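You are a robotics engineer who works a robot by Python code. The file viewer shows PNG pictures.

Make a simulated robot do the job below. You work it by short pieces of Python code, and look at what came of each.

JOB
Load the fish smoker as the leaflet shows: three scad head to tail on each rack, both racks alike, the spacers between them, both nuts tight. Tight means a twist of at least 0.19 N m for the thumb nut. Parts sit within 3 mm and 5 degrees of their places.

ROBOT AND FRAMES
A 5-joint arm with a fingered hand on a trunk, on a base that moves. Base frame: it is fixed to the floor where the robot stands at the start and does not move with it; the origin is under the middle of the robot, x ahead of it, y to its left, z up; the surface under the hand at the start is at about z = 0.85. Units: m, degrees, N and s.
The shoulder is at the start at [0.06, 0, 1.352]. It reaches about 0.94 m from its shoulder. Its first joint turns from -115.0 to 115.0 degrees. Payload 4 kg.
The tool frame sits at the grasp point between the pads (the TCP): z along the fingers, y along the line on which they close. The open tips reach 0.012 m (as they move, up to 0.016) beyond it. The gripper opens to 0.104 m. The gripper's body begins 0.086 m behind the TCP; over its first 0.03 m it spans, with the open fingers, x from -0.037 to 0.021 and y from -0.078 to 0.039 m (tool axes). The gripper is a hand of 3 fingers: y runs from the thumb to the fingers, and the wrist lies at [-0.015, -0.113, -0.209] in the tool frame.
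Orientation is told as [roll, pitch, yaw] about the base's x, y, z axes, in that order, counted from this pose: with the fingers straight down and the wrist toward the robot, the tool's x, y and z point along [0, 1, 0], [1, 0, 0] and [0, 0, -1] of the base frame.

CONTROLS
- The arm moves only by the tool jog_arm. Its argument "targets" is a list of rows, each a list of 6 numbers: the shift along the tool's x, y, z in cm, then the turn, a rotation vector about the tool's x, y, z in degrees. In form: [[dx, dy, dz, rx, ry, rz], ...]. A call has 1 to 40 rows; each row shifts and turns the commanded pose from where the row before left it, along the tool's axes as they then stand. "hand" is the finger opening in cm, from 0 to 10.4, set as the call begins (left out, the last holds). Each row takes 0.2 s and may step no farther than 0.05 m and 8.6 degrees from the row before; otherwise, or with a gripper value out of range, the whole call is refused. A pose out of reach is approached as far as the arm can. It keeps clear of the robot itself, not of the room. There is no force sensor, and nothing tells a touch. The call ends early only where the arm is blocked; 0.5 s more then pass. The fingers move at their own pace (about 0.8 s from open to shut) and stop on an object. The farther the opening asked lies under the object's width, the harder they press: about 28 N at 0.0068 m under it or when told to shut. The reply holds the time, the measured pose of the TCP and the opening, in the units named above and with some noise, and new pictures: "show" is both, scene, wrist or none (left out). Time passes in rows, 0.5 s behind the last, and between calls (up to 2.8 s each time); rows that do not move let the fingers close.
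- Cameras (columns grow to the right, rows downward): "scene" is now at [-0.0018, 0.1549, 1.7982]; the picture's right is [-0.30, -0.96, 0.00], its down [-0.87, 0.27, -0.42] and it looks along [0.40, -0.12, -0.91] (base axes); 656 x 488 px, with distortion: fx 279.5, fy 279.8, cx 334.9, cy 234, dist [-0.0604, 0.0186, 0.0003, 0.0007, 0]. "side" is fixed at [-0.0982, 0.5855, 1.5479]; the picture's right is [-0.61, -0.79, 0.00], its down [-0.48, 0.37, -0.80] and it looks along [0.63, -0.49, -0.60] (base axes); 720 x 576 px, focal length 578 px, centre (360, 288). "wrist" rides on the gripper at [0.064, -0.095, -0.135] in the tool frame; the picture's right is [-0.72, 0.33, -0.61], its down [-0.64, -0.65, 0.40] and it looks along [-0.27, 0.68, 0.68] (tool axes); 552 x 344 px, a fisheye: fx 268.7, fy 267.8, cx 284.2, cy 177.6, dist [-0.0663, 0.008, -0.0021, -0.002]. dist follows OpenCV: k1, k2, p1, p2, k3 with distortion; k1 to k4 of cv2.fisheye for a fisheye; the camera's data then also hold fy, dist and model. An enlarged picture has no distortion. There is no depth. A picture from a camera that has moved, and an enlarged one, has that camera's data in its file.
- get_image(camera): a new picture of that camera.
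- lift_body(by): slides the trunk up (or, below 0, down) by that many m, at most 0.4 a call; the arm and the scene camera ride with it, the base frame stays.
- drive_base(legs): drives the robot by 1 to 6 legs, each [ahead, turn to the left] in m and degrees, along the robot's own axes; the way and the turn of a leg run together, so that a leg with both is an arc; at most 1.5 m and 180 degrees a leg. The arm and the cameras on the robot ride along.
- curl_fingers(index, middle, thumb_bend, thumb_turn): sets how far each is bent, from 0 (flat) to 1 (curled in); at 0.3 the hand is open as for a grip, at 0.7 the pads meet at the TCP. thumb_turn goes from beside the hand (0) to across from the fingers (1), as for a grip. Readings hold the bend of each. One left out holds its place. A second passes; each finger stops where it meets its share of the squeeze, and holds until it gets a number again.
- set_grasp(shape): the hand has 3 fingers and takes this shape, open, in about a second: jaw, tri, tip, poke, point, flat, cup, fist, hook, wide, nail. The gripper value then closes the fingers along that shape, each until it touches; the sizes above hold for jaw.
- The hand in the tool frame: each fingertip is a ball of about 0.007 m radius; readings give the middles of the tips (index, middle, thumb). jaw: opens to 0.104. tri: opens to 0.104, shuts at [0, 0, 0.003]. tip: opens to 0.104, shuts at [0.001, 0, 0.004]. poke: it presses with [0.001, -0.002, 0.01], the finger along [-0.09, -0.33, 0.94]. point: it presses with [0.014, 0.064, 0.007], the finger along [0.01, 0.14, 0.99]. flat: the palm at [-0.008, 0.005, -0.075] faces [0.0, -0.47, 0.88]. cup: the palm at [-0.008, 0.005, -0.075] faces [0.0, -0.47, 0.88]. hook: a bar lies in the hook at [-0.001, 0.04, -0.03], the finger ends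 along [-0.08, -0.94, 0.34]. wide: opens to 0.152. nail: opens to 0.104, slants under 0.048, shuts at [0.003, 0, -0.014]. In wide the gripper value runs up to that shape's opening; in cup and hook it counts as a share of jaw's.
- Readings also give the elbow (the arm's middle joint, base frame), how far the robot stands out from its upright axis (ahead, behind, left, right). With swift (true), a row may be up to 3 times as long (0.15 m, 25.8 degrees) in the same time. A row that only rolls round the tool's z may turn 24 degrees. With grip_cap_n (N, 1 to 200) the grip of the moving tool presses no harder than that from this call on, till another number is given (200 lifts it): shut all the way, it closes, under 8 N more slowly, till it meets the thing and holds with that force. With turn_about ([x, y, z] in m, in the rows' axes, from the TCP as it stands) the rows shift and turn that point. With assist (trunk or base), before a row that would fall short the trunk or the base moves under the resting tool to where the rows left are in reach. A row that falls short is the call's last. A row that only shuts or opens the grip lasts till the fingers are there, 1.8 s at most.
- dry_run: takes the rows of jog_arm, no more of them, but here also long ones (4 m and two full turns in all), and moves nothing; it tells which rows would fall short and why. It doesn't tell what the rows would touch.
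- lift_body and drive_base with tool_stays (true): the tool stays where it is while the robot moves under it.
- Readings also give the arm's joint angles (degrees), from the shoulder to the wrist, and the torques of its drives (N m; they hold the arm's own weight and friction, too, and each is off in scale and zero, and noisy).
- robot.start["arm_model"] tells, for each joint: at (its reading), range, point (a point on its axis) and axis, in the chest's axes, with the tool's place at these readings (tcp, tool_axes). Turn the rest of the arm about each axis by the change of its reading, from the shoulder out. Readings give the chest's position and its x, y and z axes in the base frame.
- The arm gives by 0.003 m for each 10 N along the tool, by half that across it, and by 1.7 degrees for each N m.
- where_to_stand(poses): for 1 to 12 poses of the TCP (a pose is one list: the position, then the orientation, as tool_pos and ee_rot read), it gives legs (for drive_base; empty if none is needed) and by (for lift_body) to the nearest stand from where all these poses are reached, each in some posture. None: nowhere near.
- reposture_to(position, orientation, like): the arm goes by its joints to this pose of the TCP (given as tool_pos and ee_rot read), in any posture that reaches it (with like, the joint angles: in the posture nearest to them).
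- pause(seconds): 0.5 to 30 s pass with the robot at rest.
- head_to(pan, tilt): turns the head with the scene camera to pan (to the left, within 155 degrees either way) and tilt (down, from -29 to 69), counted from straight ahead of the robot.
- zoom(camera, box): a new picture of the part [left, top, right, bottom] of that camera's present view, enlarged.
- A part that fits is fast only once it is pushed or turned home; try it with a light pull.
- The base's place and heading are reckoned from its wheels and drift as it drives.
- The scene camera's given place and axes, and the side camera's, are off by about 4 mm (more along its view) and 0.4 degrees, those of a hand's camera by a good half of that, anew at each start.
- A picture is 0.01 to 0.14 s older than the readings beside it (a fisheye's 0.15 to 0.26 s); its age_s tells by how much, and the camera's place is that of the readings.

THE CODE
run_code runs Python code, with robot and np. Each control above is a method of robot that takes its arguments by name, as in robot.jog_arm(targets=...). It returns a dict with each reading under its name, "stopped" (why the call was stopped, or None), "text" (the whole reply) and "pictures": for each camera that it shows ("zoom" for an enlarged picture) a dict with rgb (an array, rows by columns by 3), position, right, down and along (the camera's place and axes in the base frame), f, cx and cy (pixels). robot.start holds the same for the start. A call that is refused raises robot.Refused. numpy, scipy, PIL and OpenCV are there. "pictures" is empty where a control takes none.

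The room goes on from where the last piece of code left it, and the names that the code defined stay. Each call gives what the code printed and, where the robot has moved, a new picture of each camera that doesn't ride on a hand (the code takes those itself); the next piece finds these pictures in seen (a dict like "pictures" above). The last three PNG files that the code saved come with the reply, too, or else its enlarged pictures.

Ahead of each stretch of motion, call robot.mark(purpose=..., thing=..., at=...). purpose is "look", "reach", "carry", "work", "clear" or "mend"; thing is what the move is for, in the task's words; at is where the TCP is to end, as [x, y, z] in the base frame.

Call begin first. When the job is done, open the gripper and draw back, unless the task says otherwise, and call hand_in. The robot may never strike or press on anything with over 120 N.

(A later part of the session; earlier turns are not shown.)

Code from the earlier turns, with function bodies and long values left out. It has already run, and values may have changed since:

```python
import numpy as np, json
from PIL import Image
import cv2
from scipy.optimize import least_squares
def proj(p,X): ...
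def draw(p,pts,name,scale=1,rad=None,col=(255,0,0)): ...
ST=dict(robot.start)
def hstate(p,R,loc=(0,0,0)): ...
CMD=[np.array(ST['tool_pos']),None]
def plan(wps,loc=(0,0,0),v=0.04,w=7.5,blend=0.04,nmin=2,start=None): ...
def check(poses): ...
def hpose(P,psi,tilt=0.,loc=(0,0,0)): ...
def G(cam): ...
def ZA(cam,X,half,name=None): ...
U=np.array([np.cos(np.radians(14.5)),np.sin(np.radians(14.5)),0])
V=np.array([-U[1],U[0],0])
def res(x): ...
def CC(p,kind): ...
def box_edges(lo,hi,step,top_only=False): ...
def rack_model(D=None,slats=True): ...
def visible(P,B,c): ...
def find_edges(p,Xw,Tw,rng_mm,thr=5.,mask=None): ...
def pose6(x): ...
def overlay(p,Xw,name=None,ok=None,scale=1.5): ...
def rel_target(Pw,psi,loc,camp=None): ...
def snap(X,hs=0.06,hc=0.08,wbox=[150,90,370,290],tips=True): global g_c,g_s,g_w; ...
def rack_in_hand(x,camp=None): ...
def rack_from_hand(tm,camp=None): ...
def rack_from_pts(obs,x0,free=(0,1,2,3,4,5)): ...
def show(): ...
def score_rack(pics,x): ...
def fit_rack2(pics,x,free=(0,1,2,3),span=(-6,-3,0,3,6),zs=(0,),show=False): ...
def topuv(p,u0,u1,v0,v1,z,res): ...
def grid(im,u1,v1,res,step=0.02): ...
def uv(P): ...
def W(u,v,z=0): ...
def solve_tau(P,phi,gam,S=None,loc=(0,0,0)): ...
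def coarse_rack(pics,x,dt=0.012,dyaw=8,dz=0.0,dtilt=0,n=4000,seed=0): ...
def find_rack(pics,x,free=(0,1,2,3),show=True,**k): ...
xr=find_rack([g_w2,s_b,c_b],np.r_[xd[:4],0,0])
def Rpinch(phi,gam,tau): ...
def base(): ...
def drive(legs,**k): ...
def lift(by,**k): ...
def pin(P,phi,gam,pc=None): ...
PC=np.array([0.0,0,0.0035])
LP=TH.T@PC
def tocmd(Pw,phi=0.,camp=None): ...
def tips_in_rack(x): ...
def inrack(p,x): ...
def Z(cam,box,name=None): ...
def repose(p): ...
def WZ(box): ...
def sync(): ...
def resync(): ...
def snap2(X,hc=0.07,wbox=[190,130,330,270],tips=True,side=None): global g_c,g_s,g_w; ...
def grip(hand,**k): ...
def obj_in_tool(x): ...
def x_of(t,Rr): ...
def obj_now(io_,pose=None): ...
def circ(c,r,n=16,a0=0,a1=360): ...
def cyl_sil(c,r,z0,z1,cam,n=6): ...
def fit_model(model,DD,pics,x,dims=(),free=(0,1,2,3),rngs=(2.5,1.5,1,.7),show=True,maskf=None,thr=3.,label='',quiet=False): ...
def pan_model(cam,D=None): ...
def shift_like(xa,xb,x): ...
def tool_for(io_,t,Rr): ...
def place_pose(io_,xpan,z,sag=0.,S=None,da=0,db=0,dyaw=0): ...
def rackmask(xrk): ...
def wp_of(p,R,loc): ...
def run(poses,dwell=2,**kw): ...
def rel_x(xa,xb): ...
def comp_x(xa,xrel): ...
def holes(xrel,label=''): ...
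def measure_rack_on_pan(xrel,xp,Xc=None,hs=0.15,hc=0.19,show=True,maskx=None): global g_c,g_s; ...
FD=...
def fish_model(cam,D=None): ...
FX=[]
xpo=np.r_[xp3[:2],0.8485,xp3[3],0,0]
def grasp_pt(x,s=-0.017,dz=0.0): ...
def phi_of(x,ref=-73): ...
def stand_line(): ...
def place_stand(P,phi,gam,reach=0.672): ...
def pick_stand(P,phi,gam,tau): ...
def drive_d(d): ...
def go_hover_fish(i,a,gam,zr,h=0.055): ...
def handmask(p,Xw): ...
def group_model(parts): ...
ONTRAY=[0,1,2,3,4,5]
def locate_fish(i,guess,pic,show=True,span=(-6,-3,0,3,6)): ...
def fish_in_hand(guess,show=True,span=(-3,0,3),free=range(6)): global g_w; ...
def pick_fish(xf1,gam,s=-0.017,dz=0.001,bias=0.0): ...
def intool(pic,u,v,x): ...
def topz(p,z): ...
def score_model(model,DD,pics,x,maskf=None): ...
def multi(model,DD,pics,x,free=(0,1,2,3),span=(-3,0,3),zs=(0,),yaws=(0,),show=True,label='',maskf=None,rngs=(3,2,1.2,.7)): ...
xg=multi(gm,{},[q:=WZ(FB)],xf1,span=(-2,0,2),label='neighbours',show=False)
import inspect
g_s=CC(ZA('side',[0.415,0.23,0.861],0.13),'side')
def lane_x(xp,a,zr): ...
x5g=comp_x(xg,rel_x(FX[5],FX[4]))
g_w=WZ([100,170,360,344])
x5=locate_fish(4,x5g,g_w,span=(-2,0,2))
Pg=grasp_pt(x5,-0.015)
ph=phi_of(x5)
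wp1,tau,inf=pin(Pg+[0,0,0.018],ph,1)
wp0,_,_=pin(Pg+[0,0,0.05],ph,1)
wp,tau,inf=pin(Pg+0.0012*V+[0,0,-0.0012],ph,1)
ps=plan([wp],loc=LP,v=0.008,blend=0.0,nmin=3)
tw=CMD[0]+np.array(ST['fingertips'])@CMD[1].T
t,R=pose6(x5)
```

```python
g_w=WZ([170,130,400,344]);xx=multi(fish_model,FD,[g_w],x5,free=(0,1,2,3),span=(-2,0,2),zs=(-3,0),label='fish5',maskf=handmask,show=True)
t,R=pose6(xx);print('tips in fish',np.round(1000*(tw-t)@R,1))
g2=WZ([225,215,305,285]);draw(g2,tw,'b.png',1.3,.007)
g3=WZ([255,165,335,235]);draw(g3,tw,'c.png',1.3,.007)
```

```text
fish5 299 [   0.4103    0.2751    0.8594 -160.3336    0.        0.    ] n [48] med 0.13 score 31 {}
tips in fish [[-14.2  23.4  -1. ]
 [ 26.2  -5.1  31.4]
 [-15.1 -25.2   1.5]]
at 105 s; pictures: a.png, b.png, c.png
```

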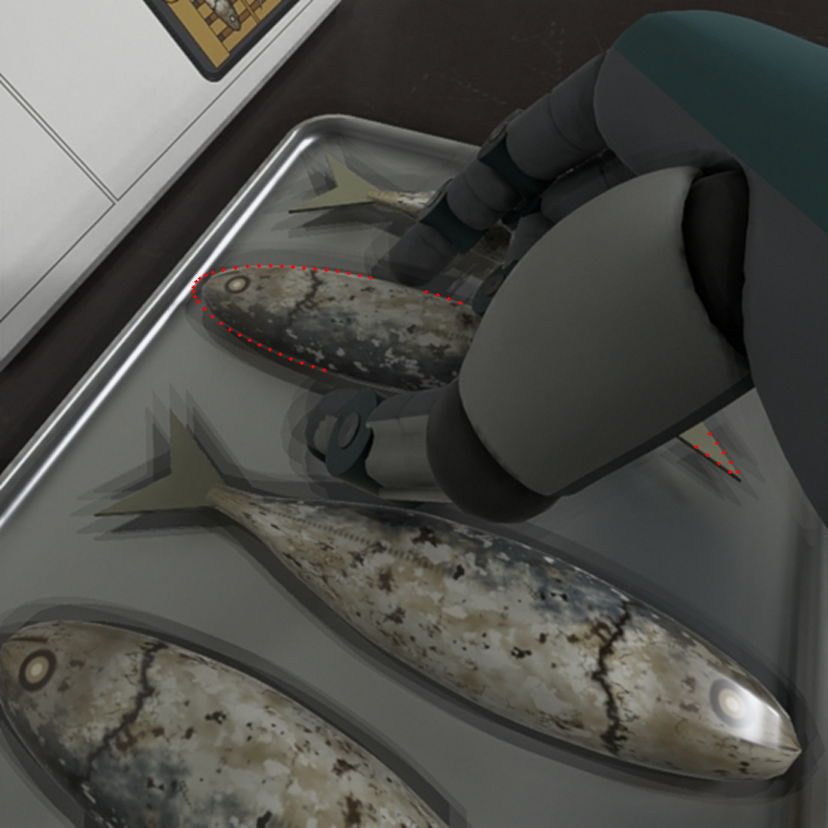

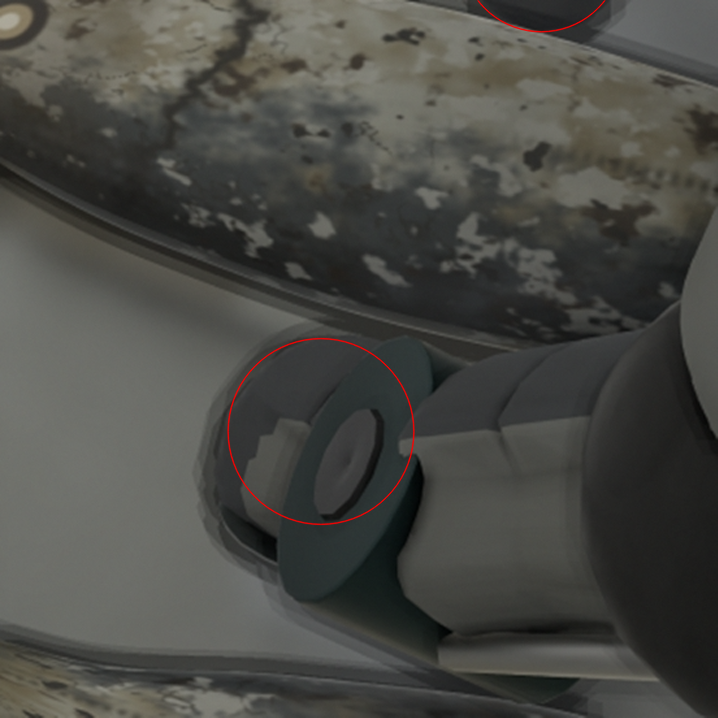

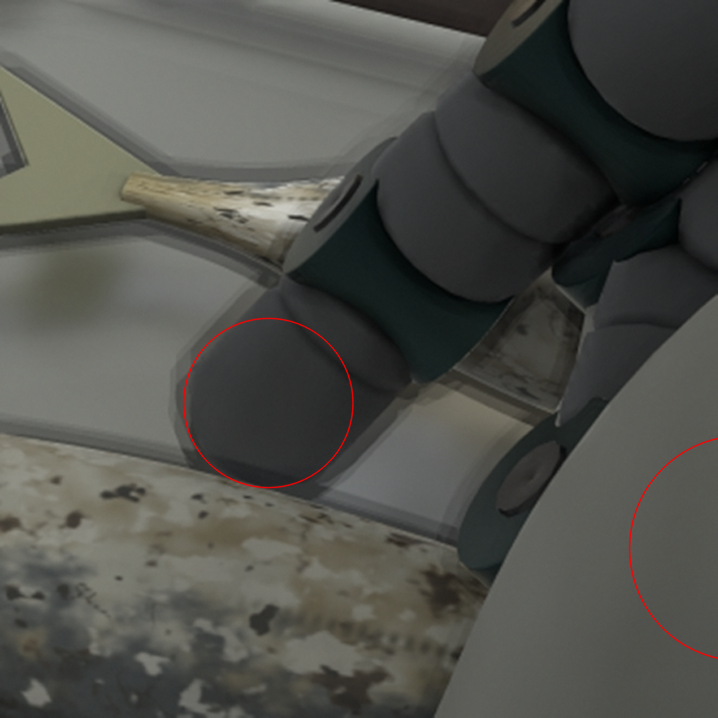

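```python
r=grip(0,grip_cap_n=5);show()
tw=CMD[0]+np.array(ST['fingertips'])@CMD[1].T
snap2(Pg,0.07,[210,150,340,280])
```

```text
t 105.8 width 0.024 tips [[0.4, 22.1, 4.7], [-9.2, -4.5, -47.1], [-0.5, -17.6, 2.9]] pos [0.4228, 0.2785, 0.8662] [  0.12 -11.77  -1.61   0.79  -0.34]
105.8 [0.4228, 0.2785, 0.8662] [0.58, 0.93, 0.61, 1.0] [[0.4, 14.8, 17.1], [-9.2, 24.8, -40.3], [-0.5, -15.8, -8.3]] [  0.12 -11.77  -1.61   0.79  -0.34]
at 106 s; pictures: scene, side, b.png, c.png
```

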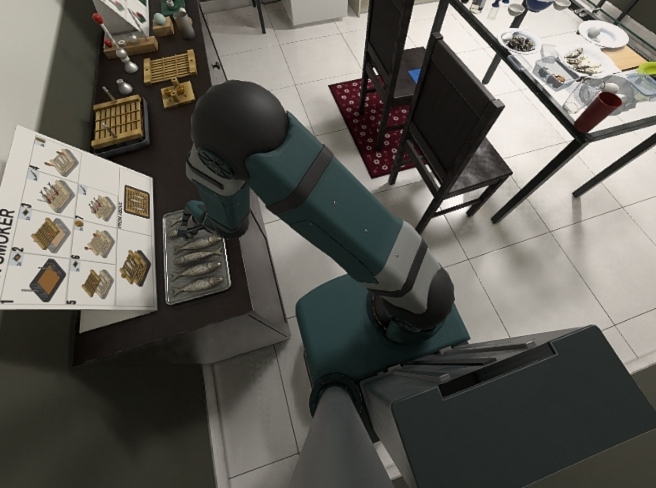

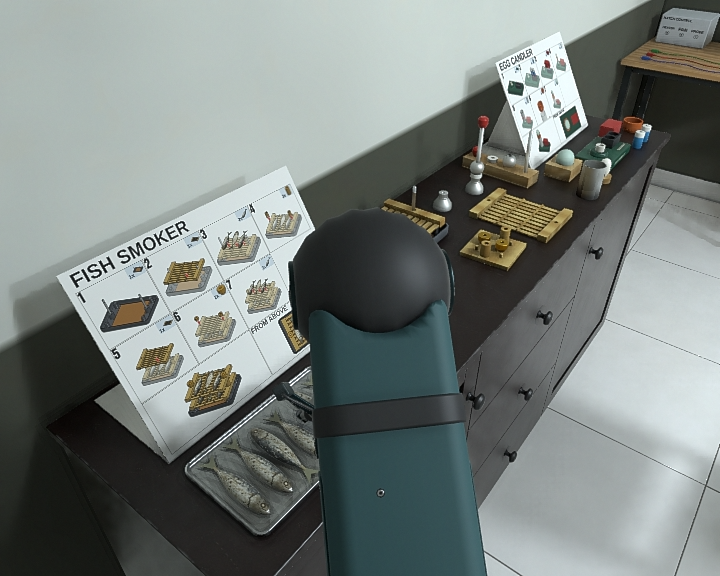

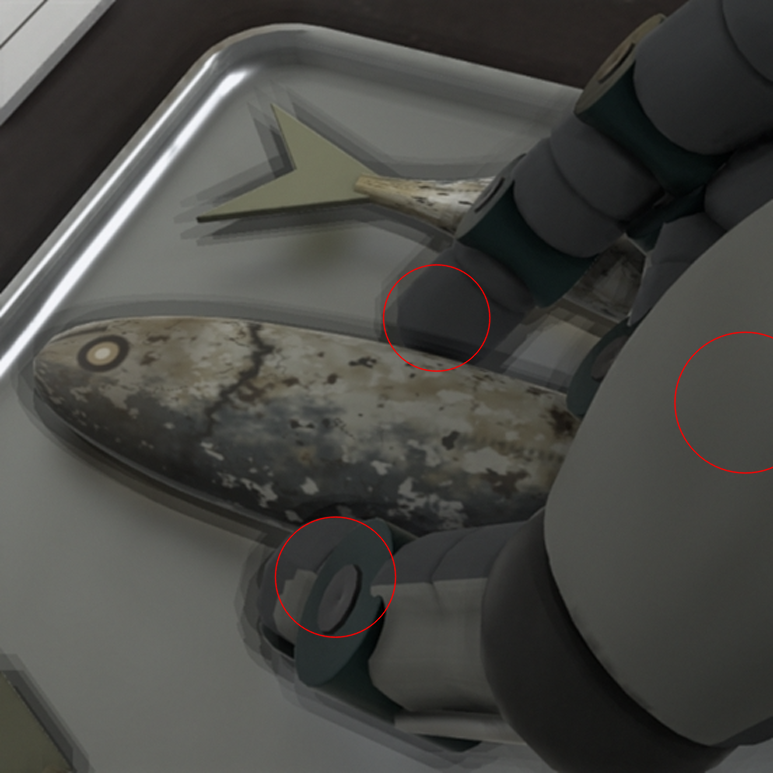

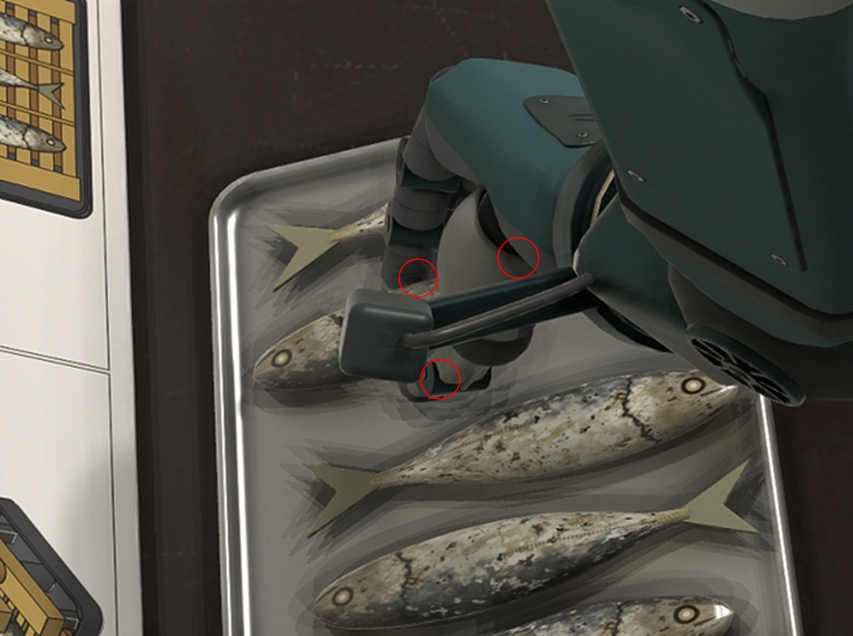

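```python
xl=lane_x(xpo,0,0.029)
robot.mark(purpose='carry',thing='scad',at=list(map(float,grasp_pt(xl,-0.015))))
wp,tau,inf=pin(Pg+0.0012*V+[0,0,0.03],ph,1)
r=run(plan([wp],loc=LP,v=0.008,blend=0.0,nmin=3));show();print(ST['width'],np.array(ST['fingertips'])*1000)
snap2(Pg,0.07,[170,130,400,344],side=0.08)
```

```text
t 107.5 stopped None pos [0.4227 0.2794 0.8916] err mm [ 0.9 -0.2 -1.8] deg [ 0.12 -0.04 -0.07] q [-46.5  37.3 121.3 -31.8  57.9] chest [-0.1226, 0.5866, 1.1083]
107.5 [0.4227, 0.2794, 0.8916] [0.6, 0.97, 0.62, 1.0] [[-0.5, 13.1, 15.0], [-9.0, 29.8, -45.4], [-0.5, -15.8, -8.3]] [  0.68 -16.12  -6.01  -1.18  -0.09]
0.0237 [[ -0.5  19.5   4.1]
 [ -9.   -3.5 -54.2]
 [ -0.5 -17.6   2.9]]
at 108 s; pictures: scene, side, b.png, c.png, a.png
```

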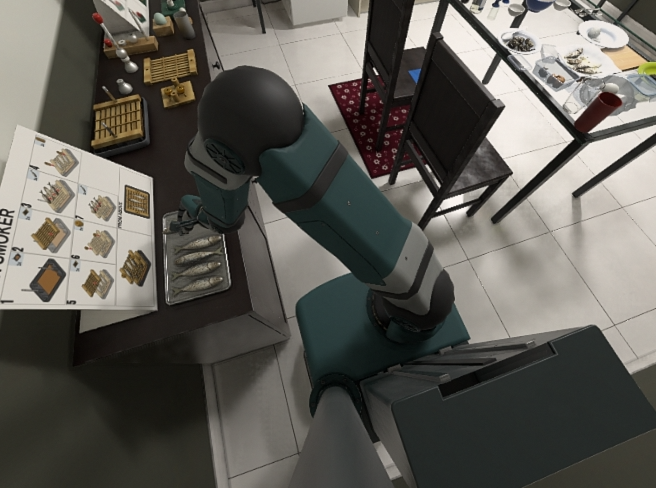

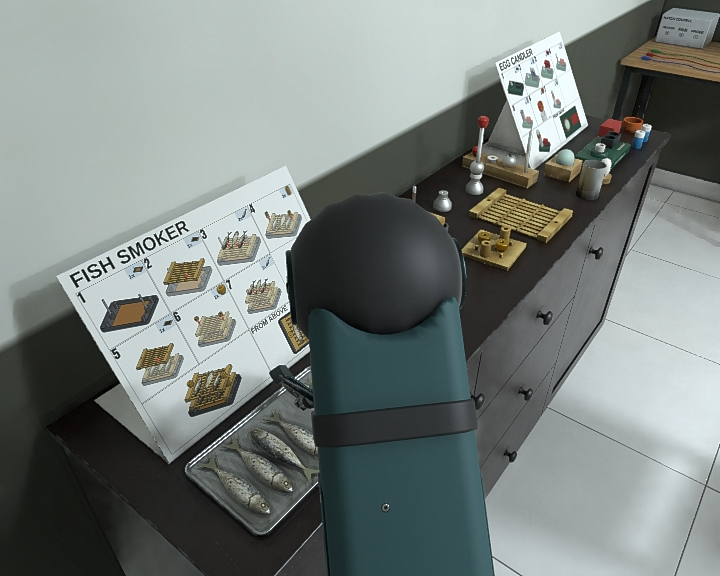

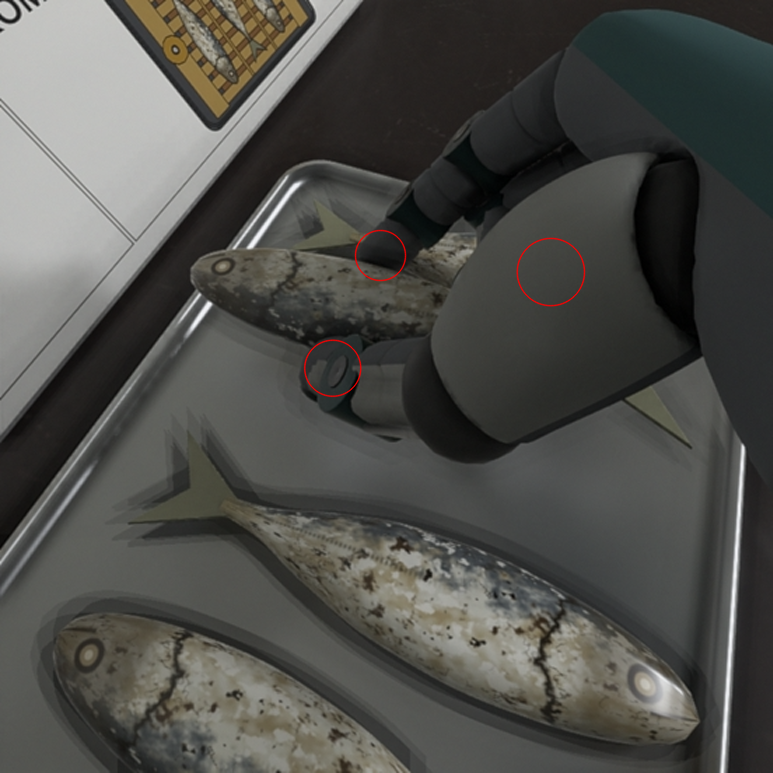

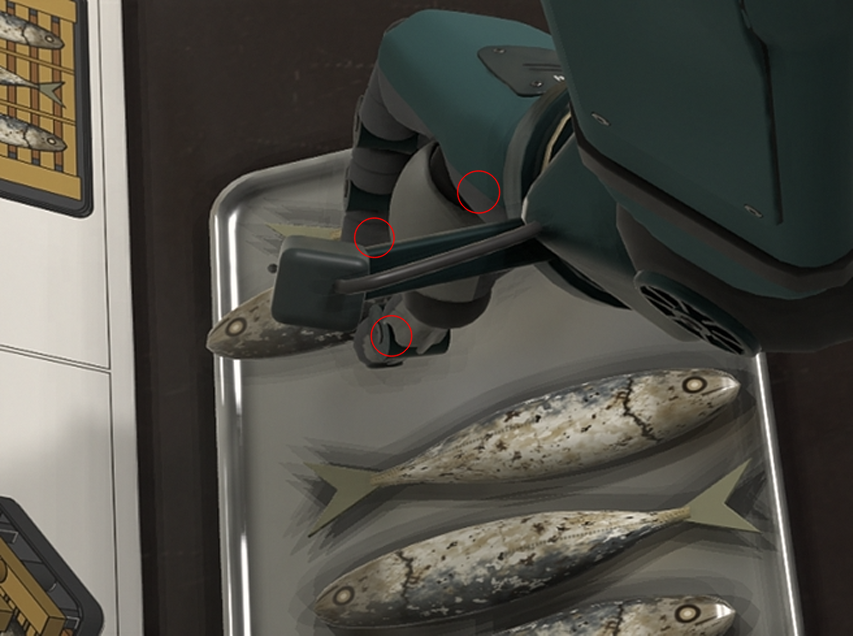

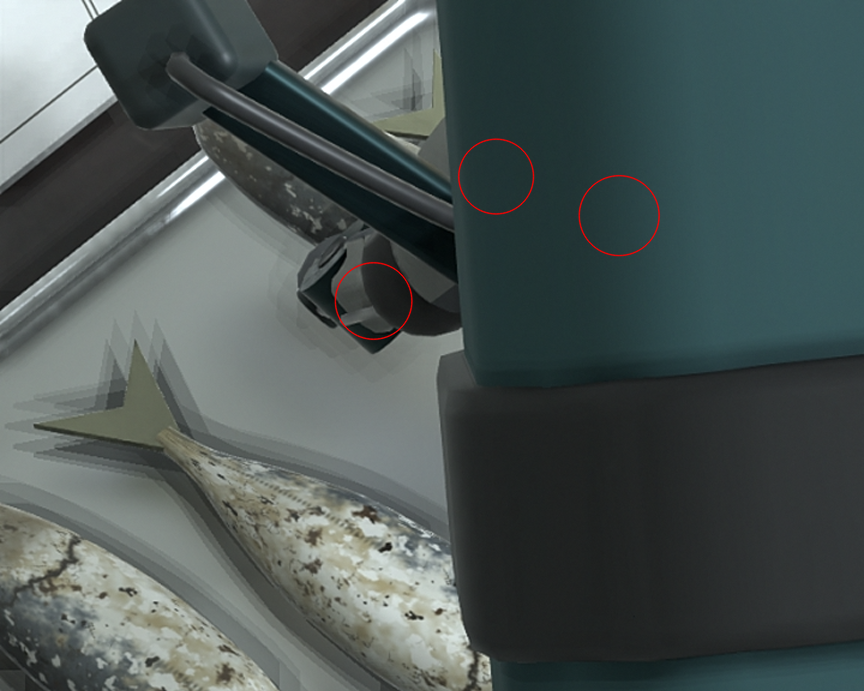

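```python
gx=xx.copy();gx[2]+=0.031
xh=fish_in_hand(gx)
tw=CMD[0]+np.array(ST['fingertips'])@CMD[1].T;t,R=pose6(xh);print('tips in fish',np.round(1000*(tw-t)@R,1))
g2=WZ([210,150,340,280]);draw(g2,tw,'b.png',1.3,.007)
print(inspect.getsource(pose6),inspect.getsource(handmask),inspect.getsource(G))
```

```text
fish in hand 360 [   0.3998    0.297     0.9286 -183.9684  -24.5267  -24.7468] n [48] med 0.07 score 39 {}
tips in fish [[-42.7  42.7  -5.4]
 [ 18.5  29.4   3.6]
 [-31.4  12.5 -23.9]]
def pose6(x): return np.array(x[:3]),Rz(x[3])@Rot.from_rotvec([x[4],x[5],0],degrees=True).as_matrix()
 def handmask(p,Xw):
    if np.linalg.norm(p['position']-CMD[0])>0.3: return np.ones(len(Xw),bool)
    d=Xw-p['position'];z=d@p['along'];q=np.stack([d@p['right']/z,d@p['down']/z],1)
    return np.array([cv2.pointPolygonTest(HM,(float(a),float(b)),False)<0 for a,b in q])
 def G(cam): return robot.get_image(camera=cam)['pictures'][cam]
at 108 s; pictures: a.png, b.png
```

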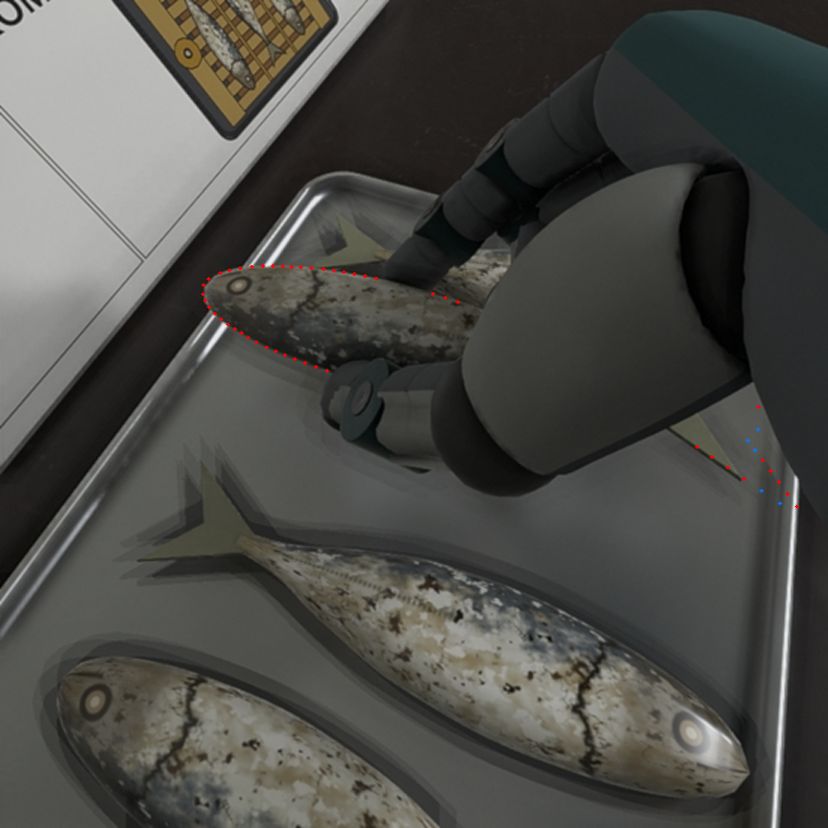

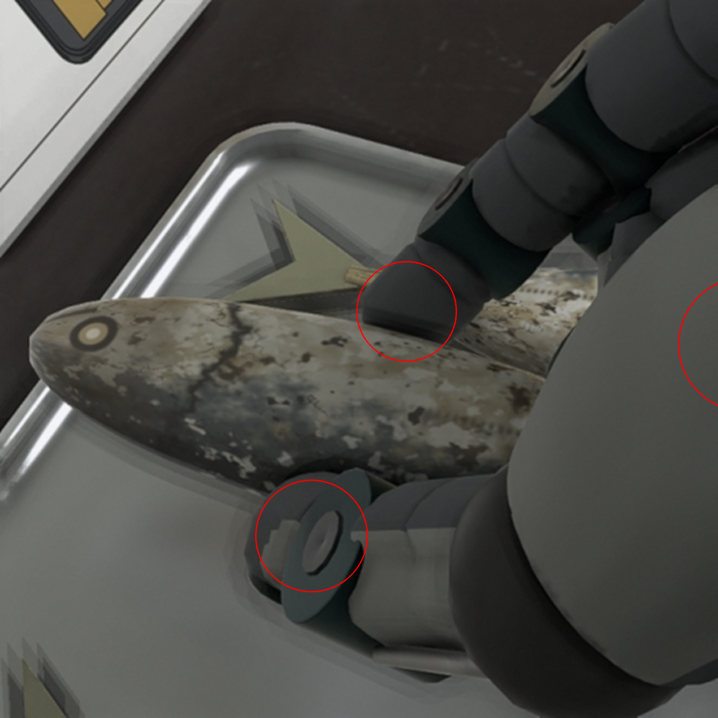

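```python
def fit_p(model,DD,pics,x,prior,free=range(6),rngs=(3,2,1.5,1,.7),show=True,maskf=None,thr=3.,label='',quiet=False):
    x=np.array(x,float);free=list(free)
    for rg in rngs:
        t,R=pose6(x);E=[]
        for p in pics:
            cam=R.T@(p['position']-t);P,T,B=model(cam,DD);m=visible(P,B,cam) if len(B) else np.ones(len(P),bool)
            if maskf: m&=maskf(p,P@R.T+t)
            E.append((m,)+find_edges(p,P@R.T+t,T@R.T,rg,thr,mask=m)+(cam,P))
        def rs(y):
            xx=x.copy();xx[free]=y;t,R=pose6(xx);o=[]
            for p,(m,ok,uv_,n,sc,cam,P) in zip(pics,E):
                if ok.any(): o.append(((proj(p,P[ok]@R.T+t)-uv_[ok])*n[ok]).sum(1)/sc)
            e=np.concatenate(o);c=rg/4
            return np.r_[np.sign(e)*c*np.sqrt(np.log1p((e/c)**2)),prior(xx)]
        f=least_squares(rs,x[free],x_scale=np.array([1e-3,1e-3,1e-3,.5,.5,.5])[free]);x[free]=f.x
    npr=len(prior(x));e=f.fun[:len(f.fun)-npr];sco=np.exp(-(e/.25)**2).sum()-(f.fun[len(f.fun)-npr:]**2).sum()*4
    if not quiet: print(label,x,'n',[int(e_[1].sum()) for e_ in E],'med %.2f score %.0f'%(np.median(np.abs(e)),sco))
    if show:
        t,R=pose6(x)
        for p,e_,nm in zip(pics,E,show if isinstance(show,str) else 'abc'): overlay(p,(model(e_[5],DD)[0]@R.T+t)[e_[0]],nm+'.png',e_[1][e_[0]])
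    return x,sco
def tipsw(): return CMD[0]+np.array(ST['fingertips'])@CMD[1].T
def fish_in_hand(guess,show=True,box=[170,130,400,344]):
    global g_w
    g_w=WZ(box);tw=tipsw();c=(tw[0]+tw[2])/2;r0=guess[4]
    def prior(x):
        t,R=pose6(x);q=(c-t)@R*1000;return np.array([q[1]/1.0,q[2]/1.5,(x[4]-r0)/4])
    best=None
    for ds in(-2,0,2):
      for dy in(-1.5,0,1.5):
        for dp in(-3,0,3):
            t,R=pose6(guess);q=(c-t)@R;x=np.array(guess,float);x[5]+=dp;R2=pose6(x)[1];x[:3]=c-R2@np.array([q[0]+ds/1e3,dy/1e3,0])
            try:o=fit_p(fish_model,FD,[g_w],x,prior,show=False,quiet=True,maskf=handmask,rngs=(3,2,1.2,.7))
            except Exception as e: continue
            if best is None or o[1]>best[1]: best=o
    x,_=fit_p(fish_model,FD,[g_w],best[0],prior,rngs=(1,.7),show=show,maskf=handmask,label='fish in hand')
    t,R=pose6(x);print('tips in fish',np.round(1000*(tw-t)@R,1)[[0,2]].tolist());return x
xh=fish_in_hand(gx)
```

```text
fish in hand [   0.4112    0.2757    0.8918 -163.6229    0.2679   -6.0952] n [47] med 0.07 score 38
tips in fish [[-14.5, 18.6, -0.7], [-12.1, -18.4, 0.8]]
at 108 s; pictures: a.png
```

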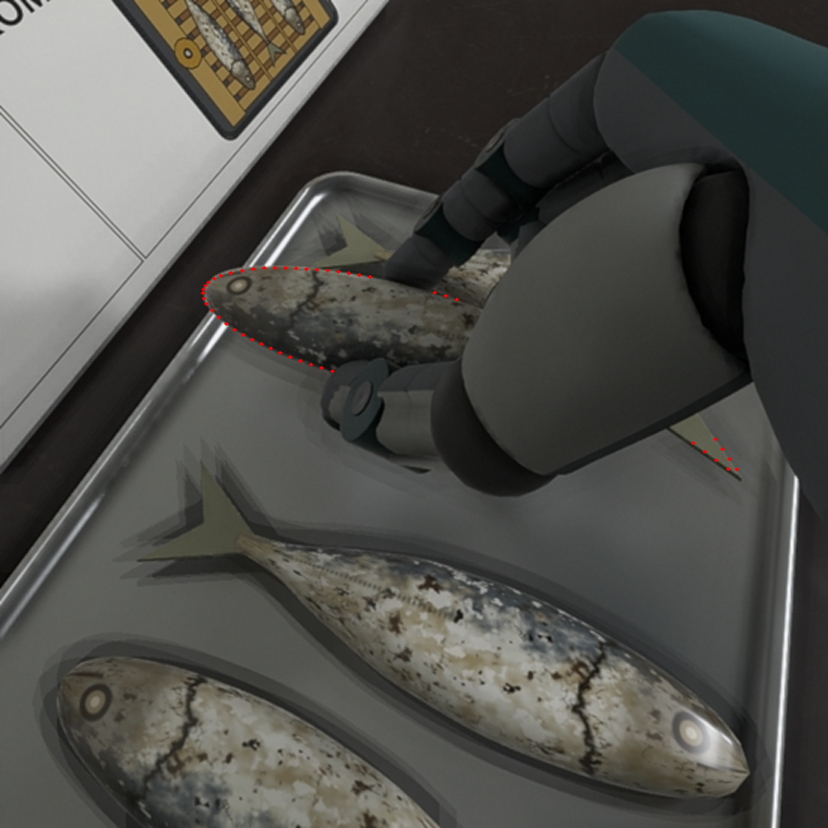

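```python
io=obj_in_tool(xh)
wp,tau,inf=pin(Pg+[0,0,0.115]+0.02*U-0.03*V,ph,1);print(tau,inf)
r=run(plan([wp],loc=LP,v=0.03,blend=0.0,nmin=3),dwell=0)
d,tau=place_stand(grasp_pt(xl,-0.0135),phi_of(xl),2);print(d,tau)
drive_d(d);resync();show();print(ST['width'],base())
g_w=WZ([150,40,400,344]);Image.fromarray(g_w['rgb']).save('a.png')
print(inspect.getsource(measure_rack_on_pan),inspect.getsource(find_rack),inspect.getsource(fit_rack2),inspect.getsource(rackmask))
```

```text
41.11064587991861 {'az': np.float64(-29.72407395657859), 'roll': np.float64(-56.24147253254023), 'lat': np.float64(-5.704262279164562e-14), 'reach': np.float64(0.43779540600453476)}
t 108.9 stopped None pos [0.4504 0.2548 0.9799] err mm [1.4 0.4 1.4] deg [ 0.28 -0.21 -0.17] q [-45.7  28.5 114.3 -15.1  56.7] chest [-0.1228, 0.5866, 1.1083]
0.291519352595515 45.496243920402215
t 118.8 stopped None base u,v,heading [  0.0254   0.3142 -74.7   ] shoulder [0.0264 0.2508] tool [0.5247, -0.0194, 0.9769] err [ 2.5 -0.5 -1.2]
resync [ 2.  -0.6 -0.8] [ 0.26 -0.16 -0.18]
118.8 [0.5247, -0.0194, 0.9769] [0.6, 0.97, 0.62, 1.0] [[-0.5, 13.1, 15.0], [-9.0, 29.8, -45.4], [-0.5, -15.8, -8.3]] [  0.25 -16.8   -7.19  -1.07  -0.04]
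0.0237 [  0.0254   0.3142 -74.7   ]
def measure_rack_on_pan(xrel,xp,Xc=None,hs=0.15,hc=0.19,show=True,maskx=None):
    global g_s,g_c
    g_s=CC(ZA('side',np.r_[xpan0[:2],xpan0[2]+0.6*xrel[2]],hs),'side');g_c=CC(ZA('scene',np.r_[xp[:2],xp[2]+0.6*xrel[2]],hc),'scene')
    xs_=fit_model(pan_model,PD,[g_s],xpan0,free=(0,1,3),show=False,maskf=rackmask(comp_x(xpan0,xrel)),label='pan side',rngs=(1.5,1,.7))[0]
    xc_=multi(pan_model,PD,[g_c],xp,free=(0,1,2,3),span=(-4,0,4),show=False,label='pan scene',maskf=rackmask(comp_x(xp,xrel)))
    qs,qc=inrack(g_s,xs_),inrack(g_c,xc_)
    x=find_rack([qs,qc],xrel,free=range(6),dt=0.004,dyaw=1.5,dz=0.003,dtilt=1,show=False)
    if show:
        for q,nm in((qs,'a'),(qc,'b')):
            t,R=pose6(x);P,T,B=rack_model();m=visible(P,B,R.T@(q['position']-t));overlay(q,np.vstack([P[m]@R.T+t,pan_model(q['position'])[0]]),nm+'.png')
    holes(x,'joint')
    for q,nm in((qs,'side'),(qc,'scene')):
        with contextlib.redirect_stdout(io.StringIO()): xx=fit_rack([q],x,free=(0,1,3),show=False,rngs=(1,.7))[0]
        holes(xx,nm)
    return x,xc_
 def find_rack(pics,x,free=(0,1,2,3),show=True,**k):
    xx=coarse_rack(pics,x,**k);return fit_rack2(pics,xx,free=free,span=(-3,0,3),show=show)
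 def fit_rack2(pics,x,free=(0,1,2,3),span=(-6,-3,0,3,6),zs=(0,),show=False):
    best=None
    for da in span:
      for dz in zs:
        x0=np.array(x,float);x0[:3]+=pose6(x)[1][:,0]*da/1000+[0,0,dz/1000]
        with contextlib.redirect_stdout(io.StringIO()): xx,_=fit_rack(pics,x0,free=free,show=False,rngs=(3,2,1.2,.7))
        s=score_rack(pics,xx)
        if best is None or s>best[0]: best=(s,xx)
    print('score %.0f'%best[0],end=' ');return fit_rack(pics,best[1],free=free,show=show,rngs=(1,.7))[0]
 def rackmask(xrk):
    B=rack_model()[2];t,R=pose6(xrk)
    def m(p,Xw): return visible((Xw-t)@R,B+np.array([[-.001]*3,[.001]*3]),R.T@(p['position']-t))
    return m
at 119 s; pictures: scene, side, a.png
```

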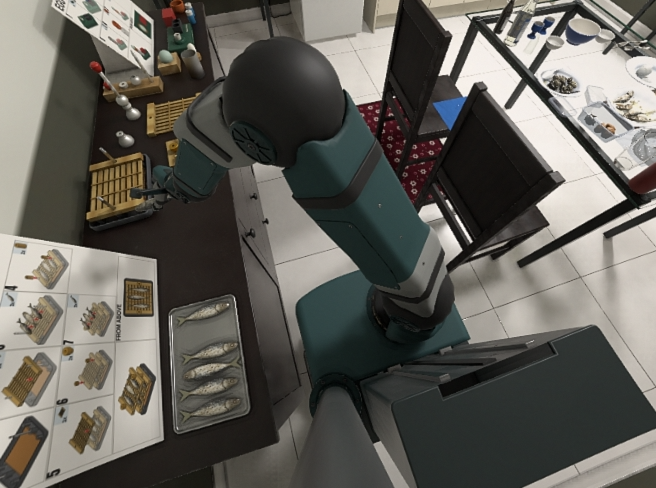

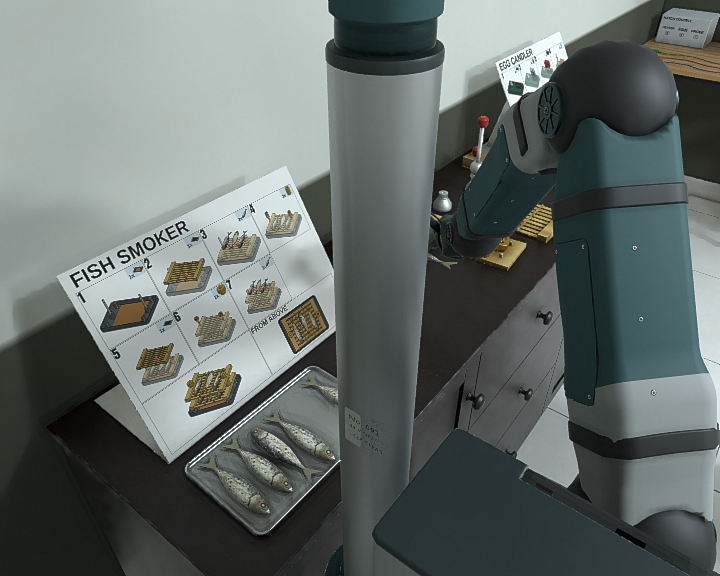

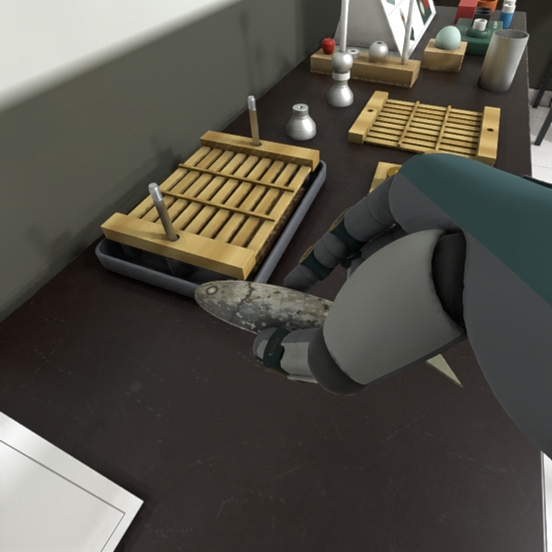

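```python
xh=fish_in_hand(obj_now(io),show='b')
g_r=WZ([180,70,320,200])
xr=find_rack([g_r],np.r_[xpo[:2],0.8485+0.029,xpo[3],0,0],free=(0,1,2,3),dt=0.012,dyaw=2,dz=0.004,show='a')
print(xr,xpo)
g_s=CC(ZA('side',xh[:3],0.07),'side');t,R=pose6(xh);overlay(g_s,fish_model(R.T@(g_s['position']-t))[0]@R.T+t,'c.png')
```

```text
fish in hand [   0.5133   -0.024     0.9751 -161.2315   -0.323    -3.8809] n [45] med 0.13 score 33
tips in fish [[-14.2, 18.6, -0.5], [-13.1, -18.4, 0.9]]
Traceback (most recent call last):
  File "code85", line 3, in <module>
    xr=find_rack([g_r],np.r_[xpo[:2],0.8485+0.029,xpo[3],0,0],free=(0,1,2,3),dt=0.012,dyaw=2,dz=0.004,show='a')
  File "code40", line 22, in find_rack
    xx=coarse_rack(pics,x,**k);return fit_rack2(pics,xx,free=free,span=(-3,0,3),show=show)
                                      ~~~~~~~~~^^^^^^^^^^^^^^^^^^^^^^^^^^^^^^^^^^^^^^^^^^^
  File "code34", line 14, in fit_rack2
    with contextlib.redirect_stdout(io.StringIO()): xx,_=fit_rack(pics,x0,free=free,show=False,rngs=(3,2,1.2,.7))
                                    ^^^^^^^^^^^
AttributeError: 'tuple' object has no attribute 'StringIO'
at 119 s; pictures: b.png
```

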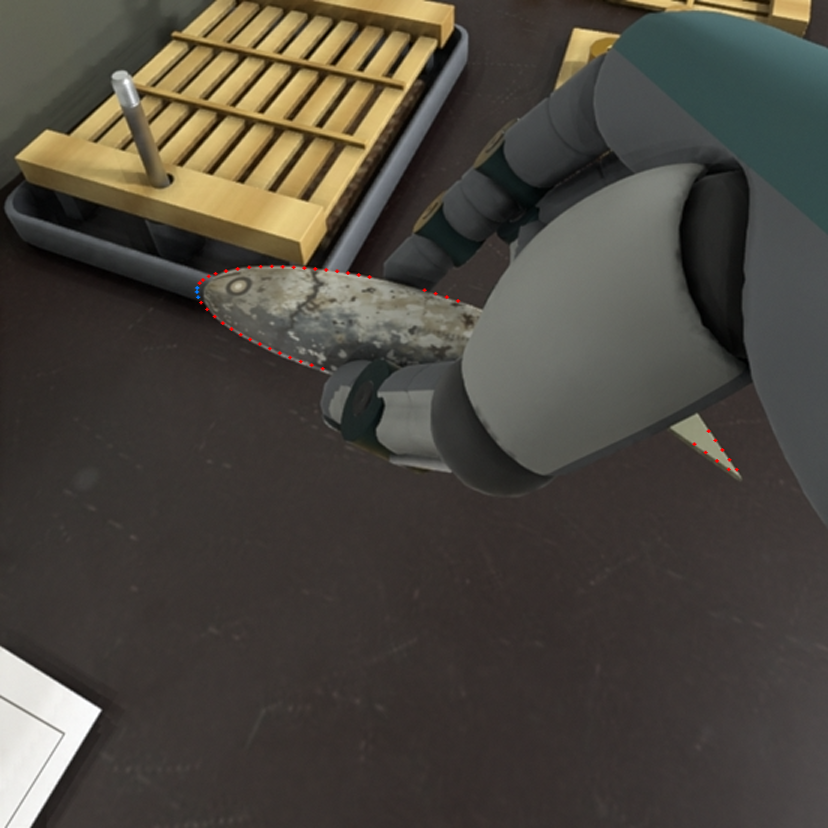

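```python
iof=obj_in_tool(xh)
import io
xr=find_rack([g_r],np.r_[xpo[:2],0.8485+0.029,xpo[3],0,0],free=(0,1,2,3),dt=0.012,dyaw=2,dz=0.004,show='a')
print(xr,xpo)
g_s=CC(ZA('side',xh[:3],0.07),'side');t,R=pose6(xh);overlay(g_s,fish_model(R.T@(g_s['position']-t))[0]@R.T+t,'c.png')
```

```text
score 231 rack [  0.7195  -0.1436   0.8784 106.5878  -0.      -0.    ] n [278] med res mm 0.07 {}
[  0.7195  -0.1436   0.8784 106.5878  -0.      -0.    ] [  0.7283  -0.1303   0.8485 107.2363   0.       0.    ]
at 119 s; pictures: a.png, c.png
```

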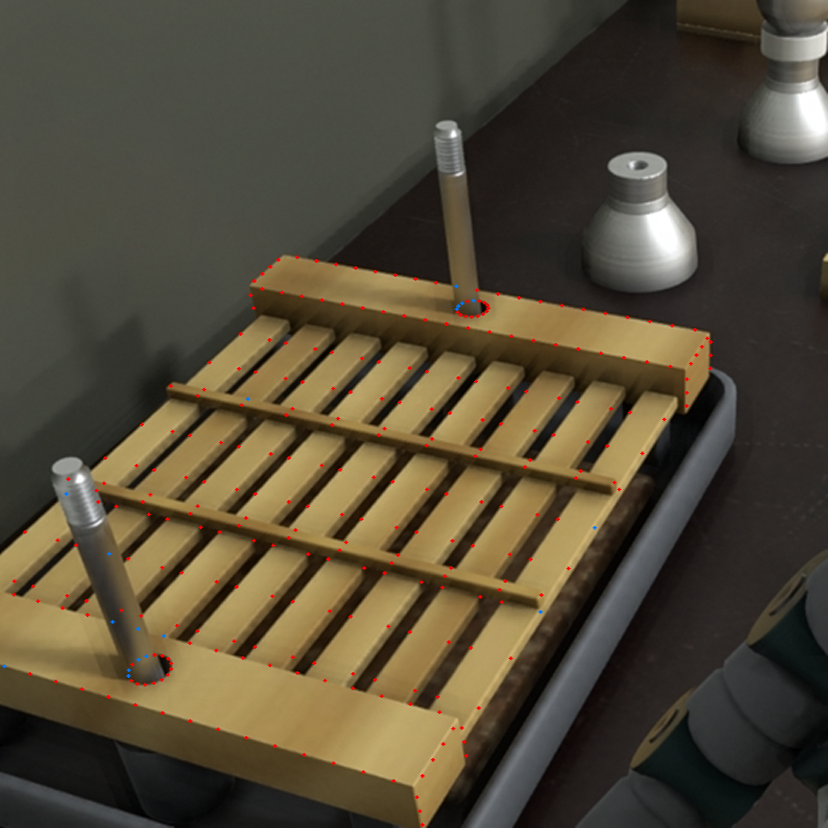

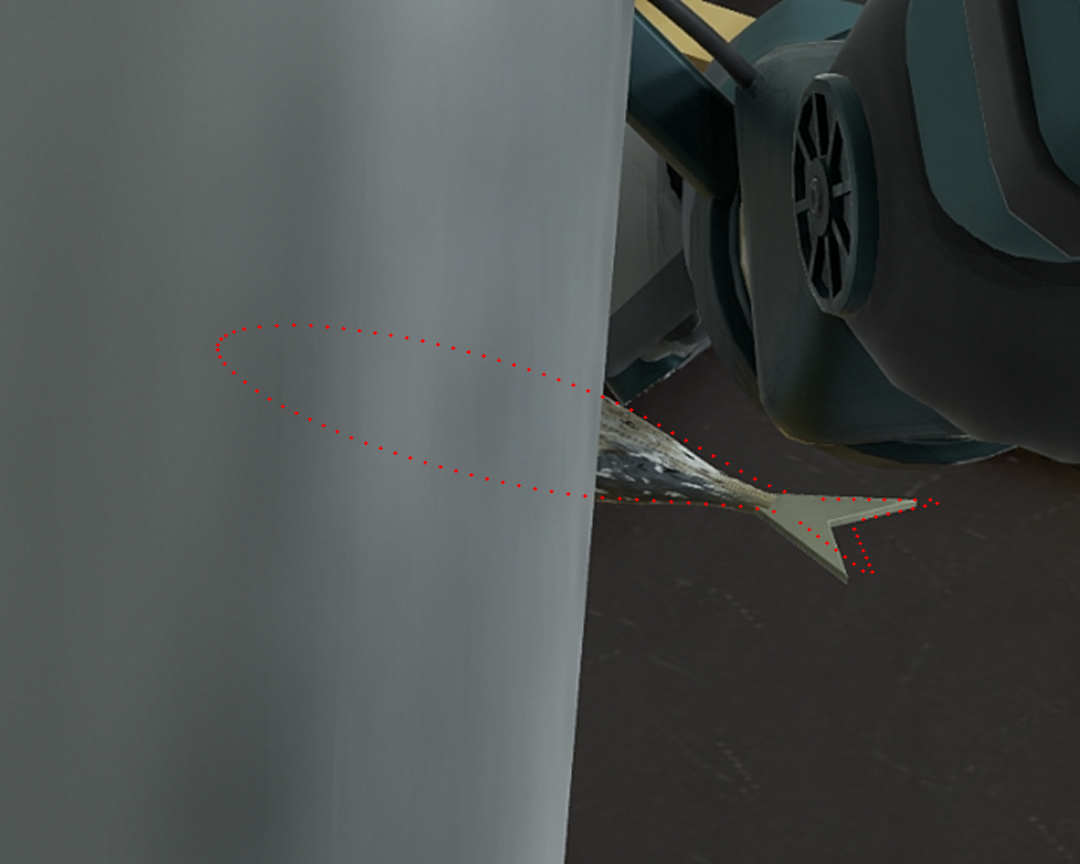

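```python
def lane_r(xr,a):
    t,R=pose6(xr);return np.r_[t+R@np.array([a/1000,0,0.014]),xr[3]-90+(180 if a==0 else 0),0,0]
def fish_wp(iof,xl,gam,dz):
    q=iof[1].T@(PC-iof[0]);t,R=pose6(xl);P=t+R@q+[0,0,dz];ph=phi_of(xl)
    for k in range(4):
        wp,tau,inf=pin(P,ph,gam);xo=obj_now(iof,hpose(*wp,LP));ph+=(xl[3]-xo[3]+180)%360-180
    return wp,tau,inf,xo
xl=lane_r(xr,0);wp,tau,inf,xo=fish_wp(iof,xl,2,0.025);print(tau,inf,xo,xl)
P0=hstate(*CMD,LP)[0]
wpm=fish_wp(iof,xl,2,0.09)[0];wpa=pin(wpm[0]*0.5+P0*0.5-0.02*V+[0,0,0.006],phi_of(xl),2)[0]
ps=plan([wpa,wpm,wp],loc=LP,v=0.03,blend=0.04);check(ps)
t,R=pose6(xr);P,T,B=fish_model(np.array([0,0,1.]));P=P[np.abs(P[:,2])<1]
for p in ps:
    tt,RR=pose6(obj_now(iof,p));Q=(P@RR.T+tt-t)@R*1000;d=np.hypot(Q[:,0]-87,Q[:,1]);print(np.round((tt-t)@R*1000),'rod gap',round(d.min()),'low',round(Q[:,2].min()-8),end=' | ')
```

```text
43.96303647228122 {'az': np.float64(-29.420343772109586), 'roll': np.float64(-59.72323919166897), 'lat': np.float64(-2.2331451485851276e-15), 'reach': np.float64(0.6748706784371062)} [   0.7195   -0.1436    0.9177 -163.4121   -1.1233   -1.2699] [  0.7195  -0.1436   0.8924 196.5878   0.       0.    ]
n 12 reach 0.451..0.675 roll [-57. -60.] az [-29. -29.]
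[164. 157.  98.] rod gap 120 low 85 | [146. 143.  99.] rod gap 97 low 87 | [124. 125. 101.] rod gap 70 low 90 | [101. 108. 103.] rod gap 45 low 92 | [ 79.  90. 105.] rod gap 25 low 94 | [ 58.  70. 106.] rod gap 25 low 95 | [ 39.  48. 106.] rod gap 37 low 95 | [ 21.  26. 105.] rod gap 53 low 95 | [ 5.  6. 95.] rod gap 69 low 85 | [ 0.  0. 68.] rod gap 74 low 59 | [ 0.  0. 49.] rod gap 74 low 39 | [ 0.  0. 39.] rod gap 74 low 30 |
at 119 s; pictures: none, as the robot has not moved
```

```python
robot.mark(purpose='carry',thing='scad',at=list(map(float,hpose(*fish_wp(iof,xl,2,0.003)[0],LP)[0])))
r=run(ps);show()
def rack_here(xr,show='a',box=[130,70,400,344],free=(0,1,2,3),hide=(),**k):
    global g_r
    g_r=WZ(box)
    def mk(p,Xw):
        m=handmask(p,Xw)
        for x in hide:
            t,R=pose6(x);P=fish_model(R.T@(p['position']-t))[0];P=P[np.abs(P[:,2])<1];h=cv2.convexHull(proj(p,P@R.T+t).astype(np.float32))
            m&=np.array([cv2.pointPolygonTest(h,(float(a),float(b)),True)<-6 for a,b in proj(p,Xw)])
        return m
    return multi(lambda cam,D:rack_model(),{},[g_r],xr,free=free,span=k.get('span',(-2,0,2)),zs=k.get('zs',(0,)),show=show,label='rack',maskf=mk,rngs=(2.5,1.5,1,.7))
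xh=fish_in_hand(obj_now(iof),show='b')
xr2=rack_here(xr,hide=[xh]);print(rel_x(xr2,xh))
```

```text
t 122.1 stopped None pos [ 0.7313 -0.1408  0.9217] err mm [ 0.9 -1.2  1.2] deg [ 0.11 -0.01 -0.04] q [-45.3  72.3  41.7  12.6  59.8] chest [-0.053, 0.3074, 1.1081]
122.1 [0.7313, -0.1408, 0.9217] [0.7, 0.94, 0.71, 1.0] [[1.4, 1.0, 5.3], [-8.9, 25.9, -42.0], [-0.4, -7.8, -0.6]] [  0.64 -25.12  -9.01  -1.02  -0.12]
fish in hand [   0.714    -0.1429    0.918  -163.6915   -1.0047    0.3157] n [26] med 0.12 score 19
tips in fish [[-20.2, 5.3, 0.7], [-19.2, -5.3, -0.8]]
rack 659 [  0.7249  -0.1417   0.8743 107.2205  -0.      -0.    ] n [97] med 0.37 score 42 {}
[ 0.0021  0.0107  0.0437 89.088  -1.0047  0.3157]
at 122 s; pictures: scene, side, b.png, a.png
```

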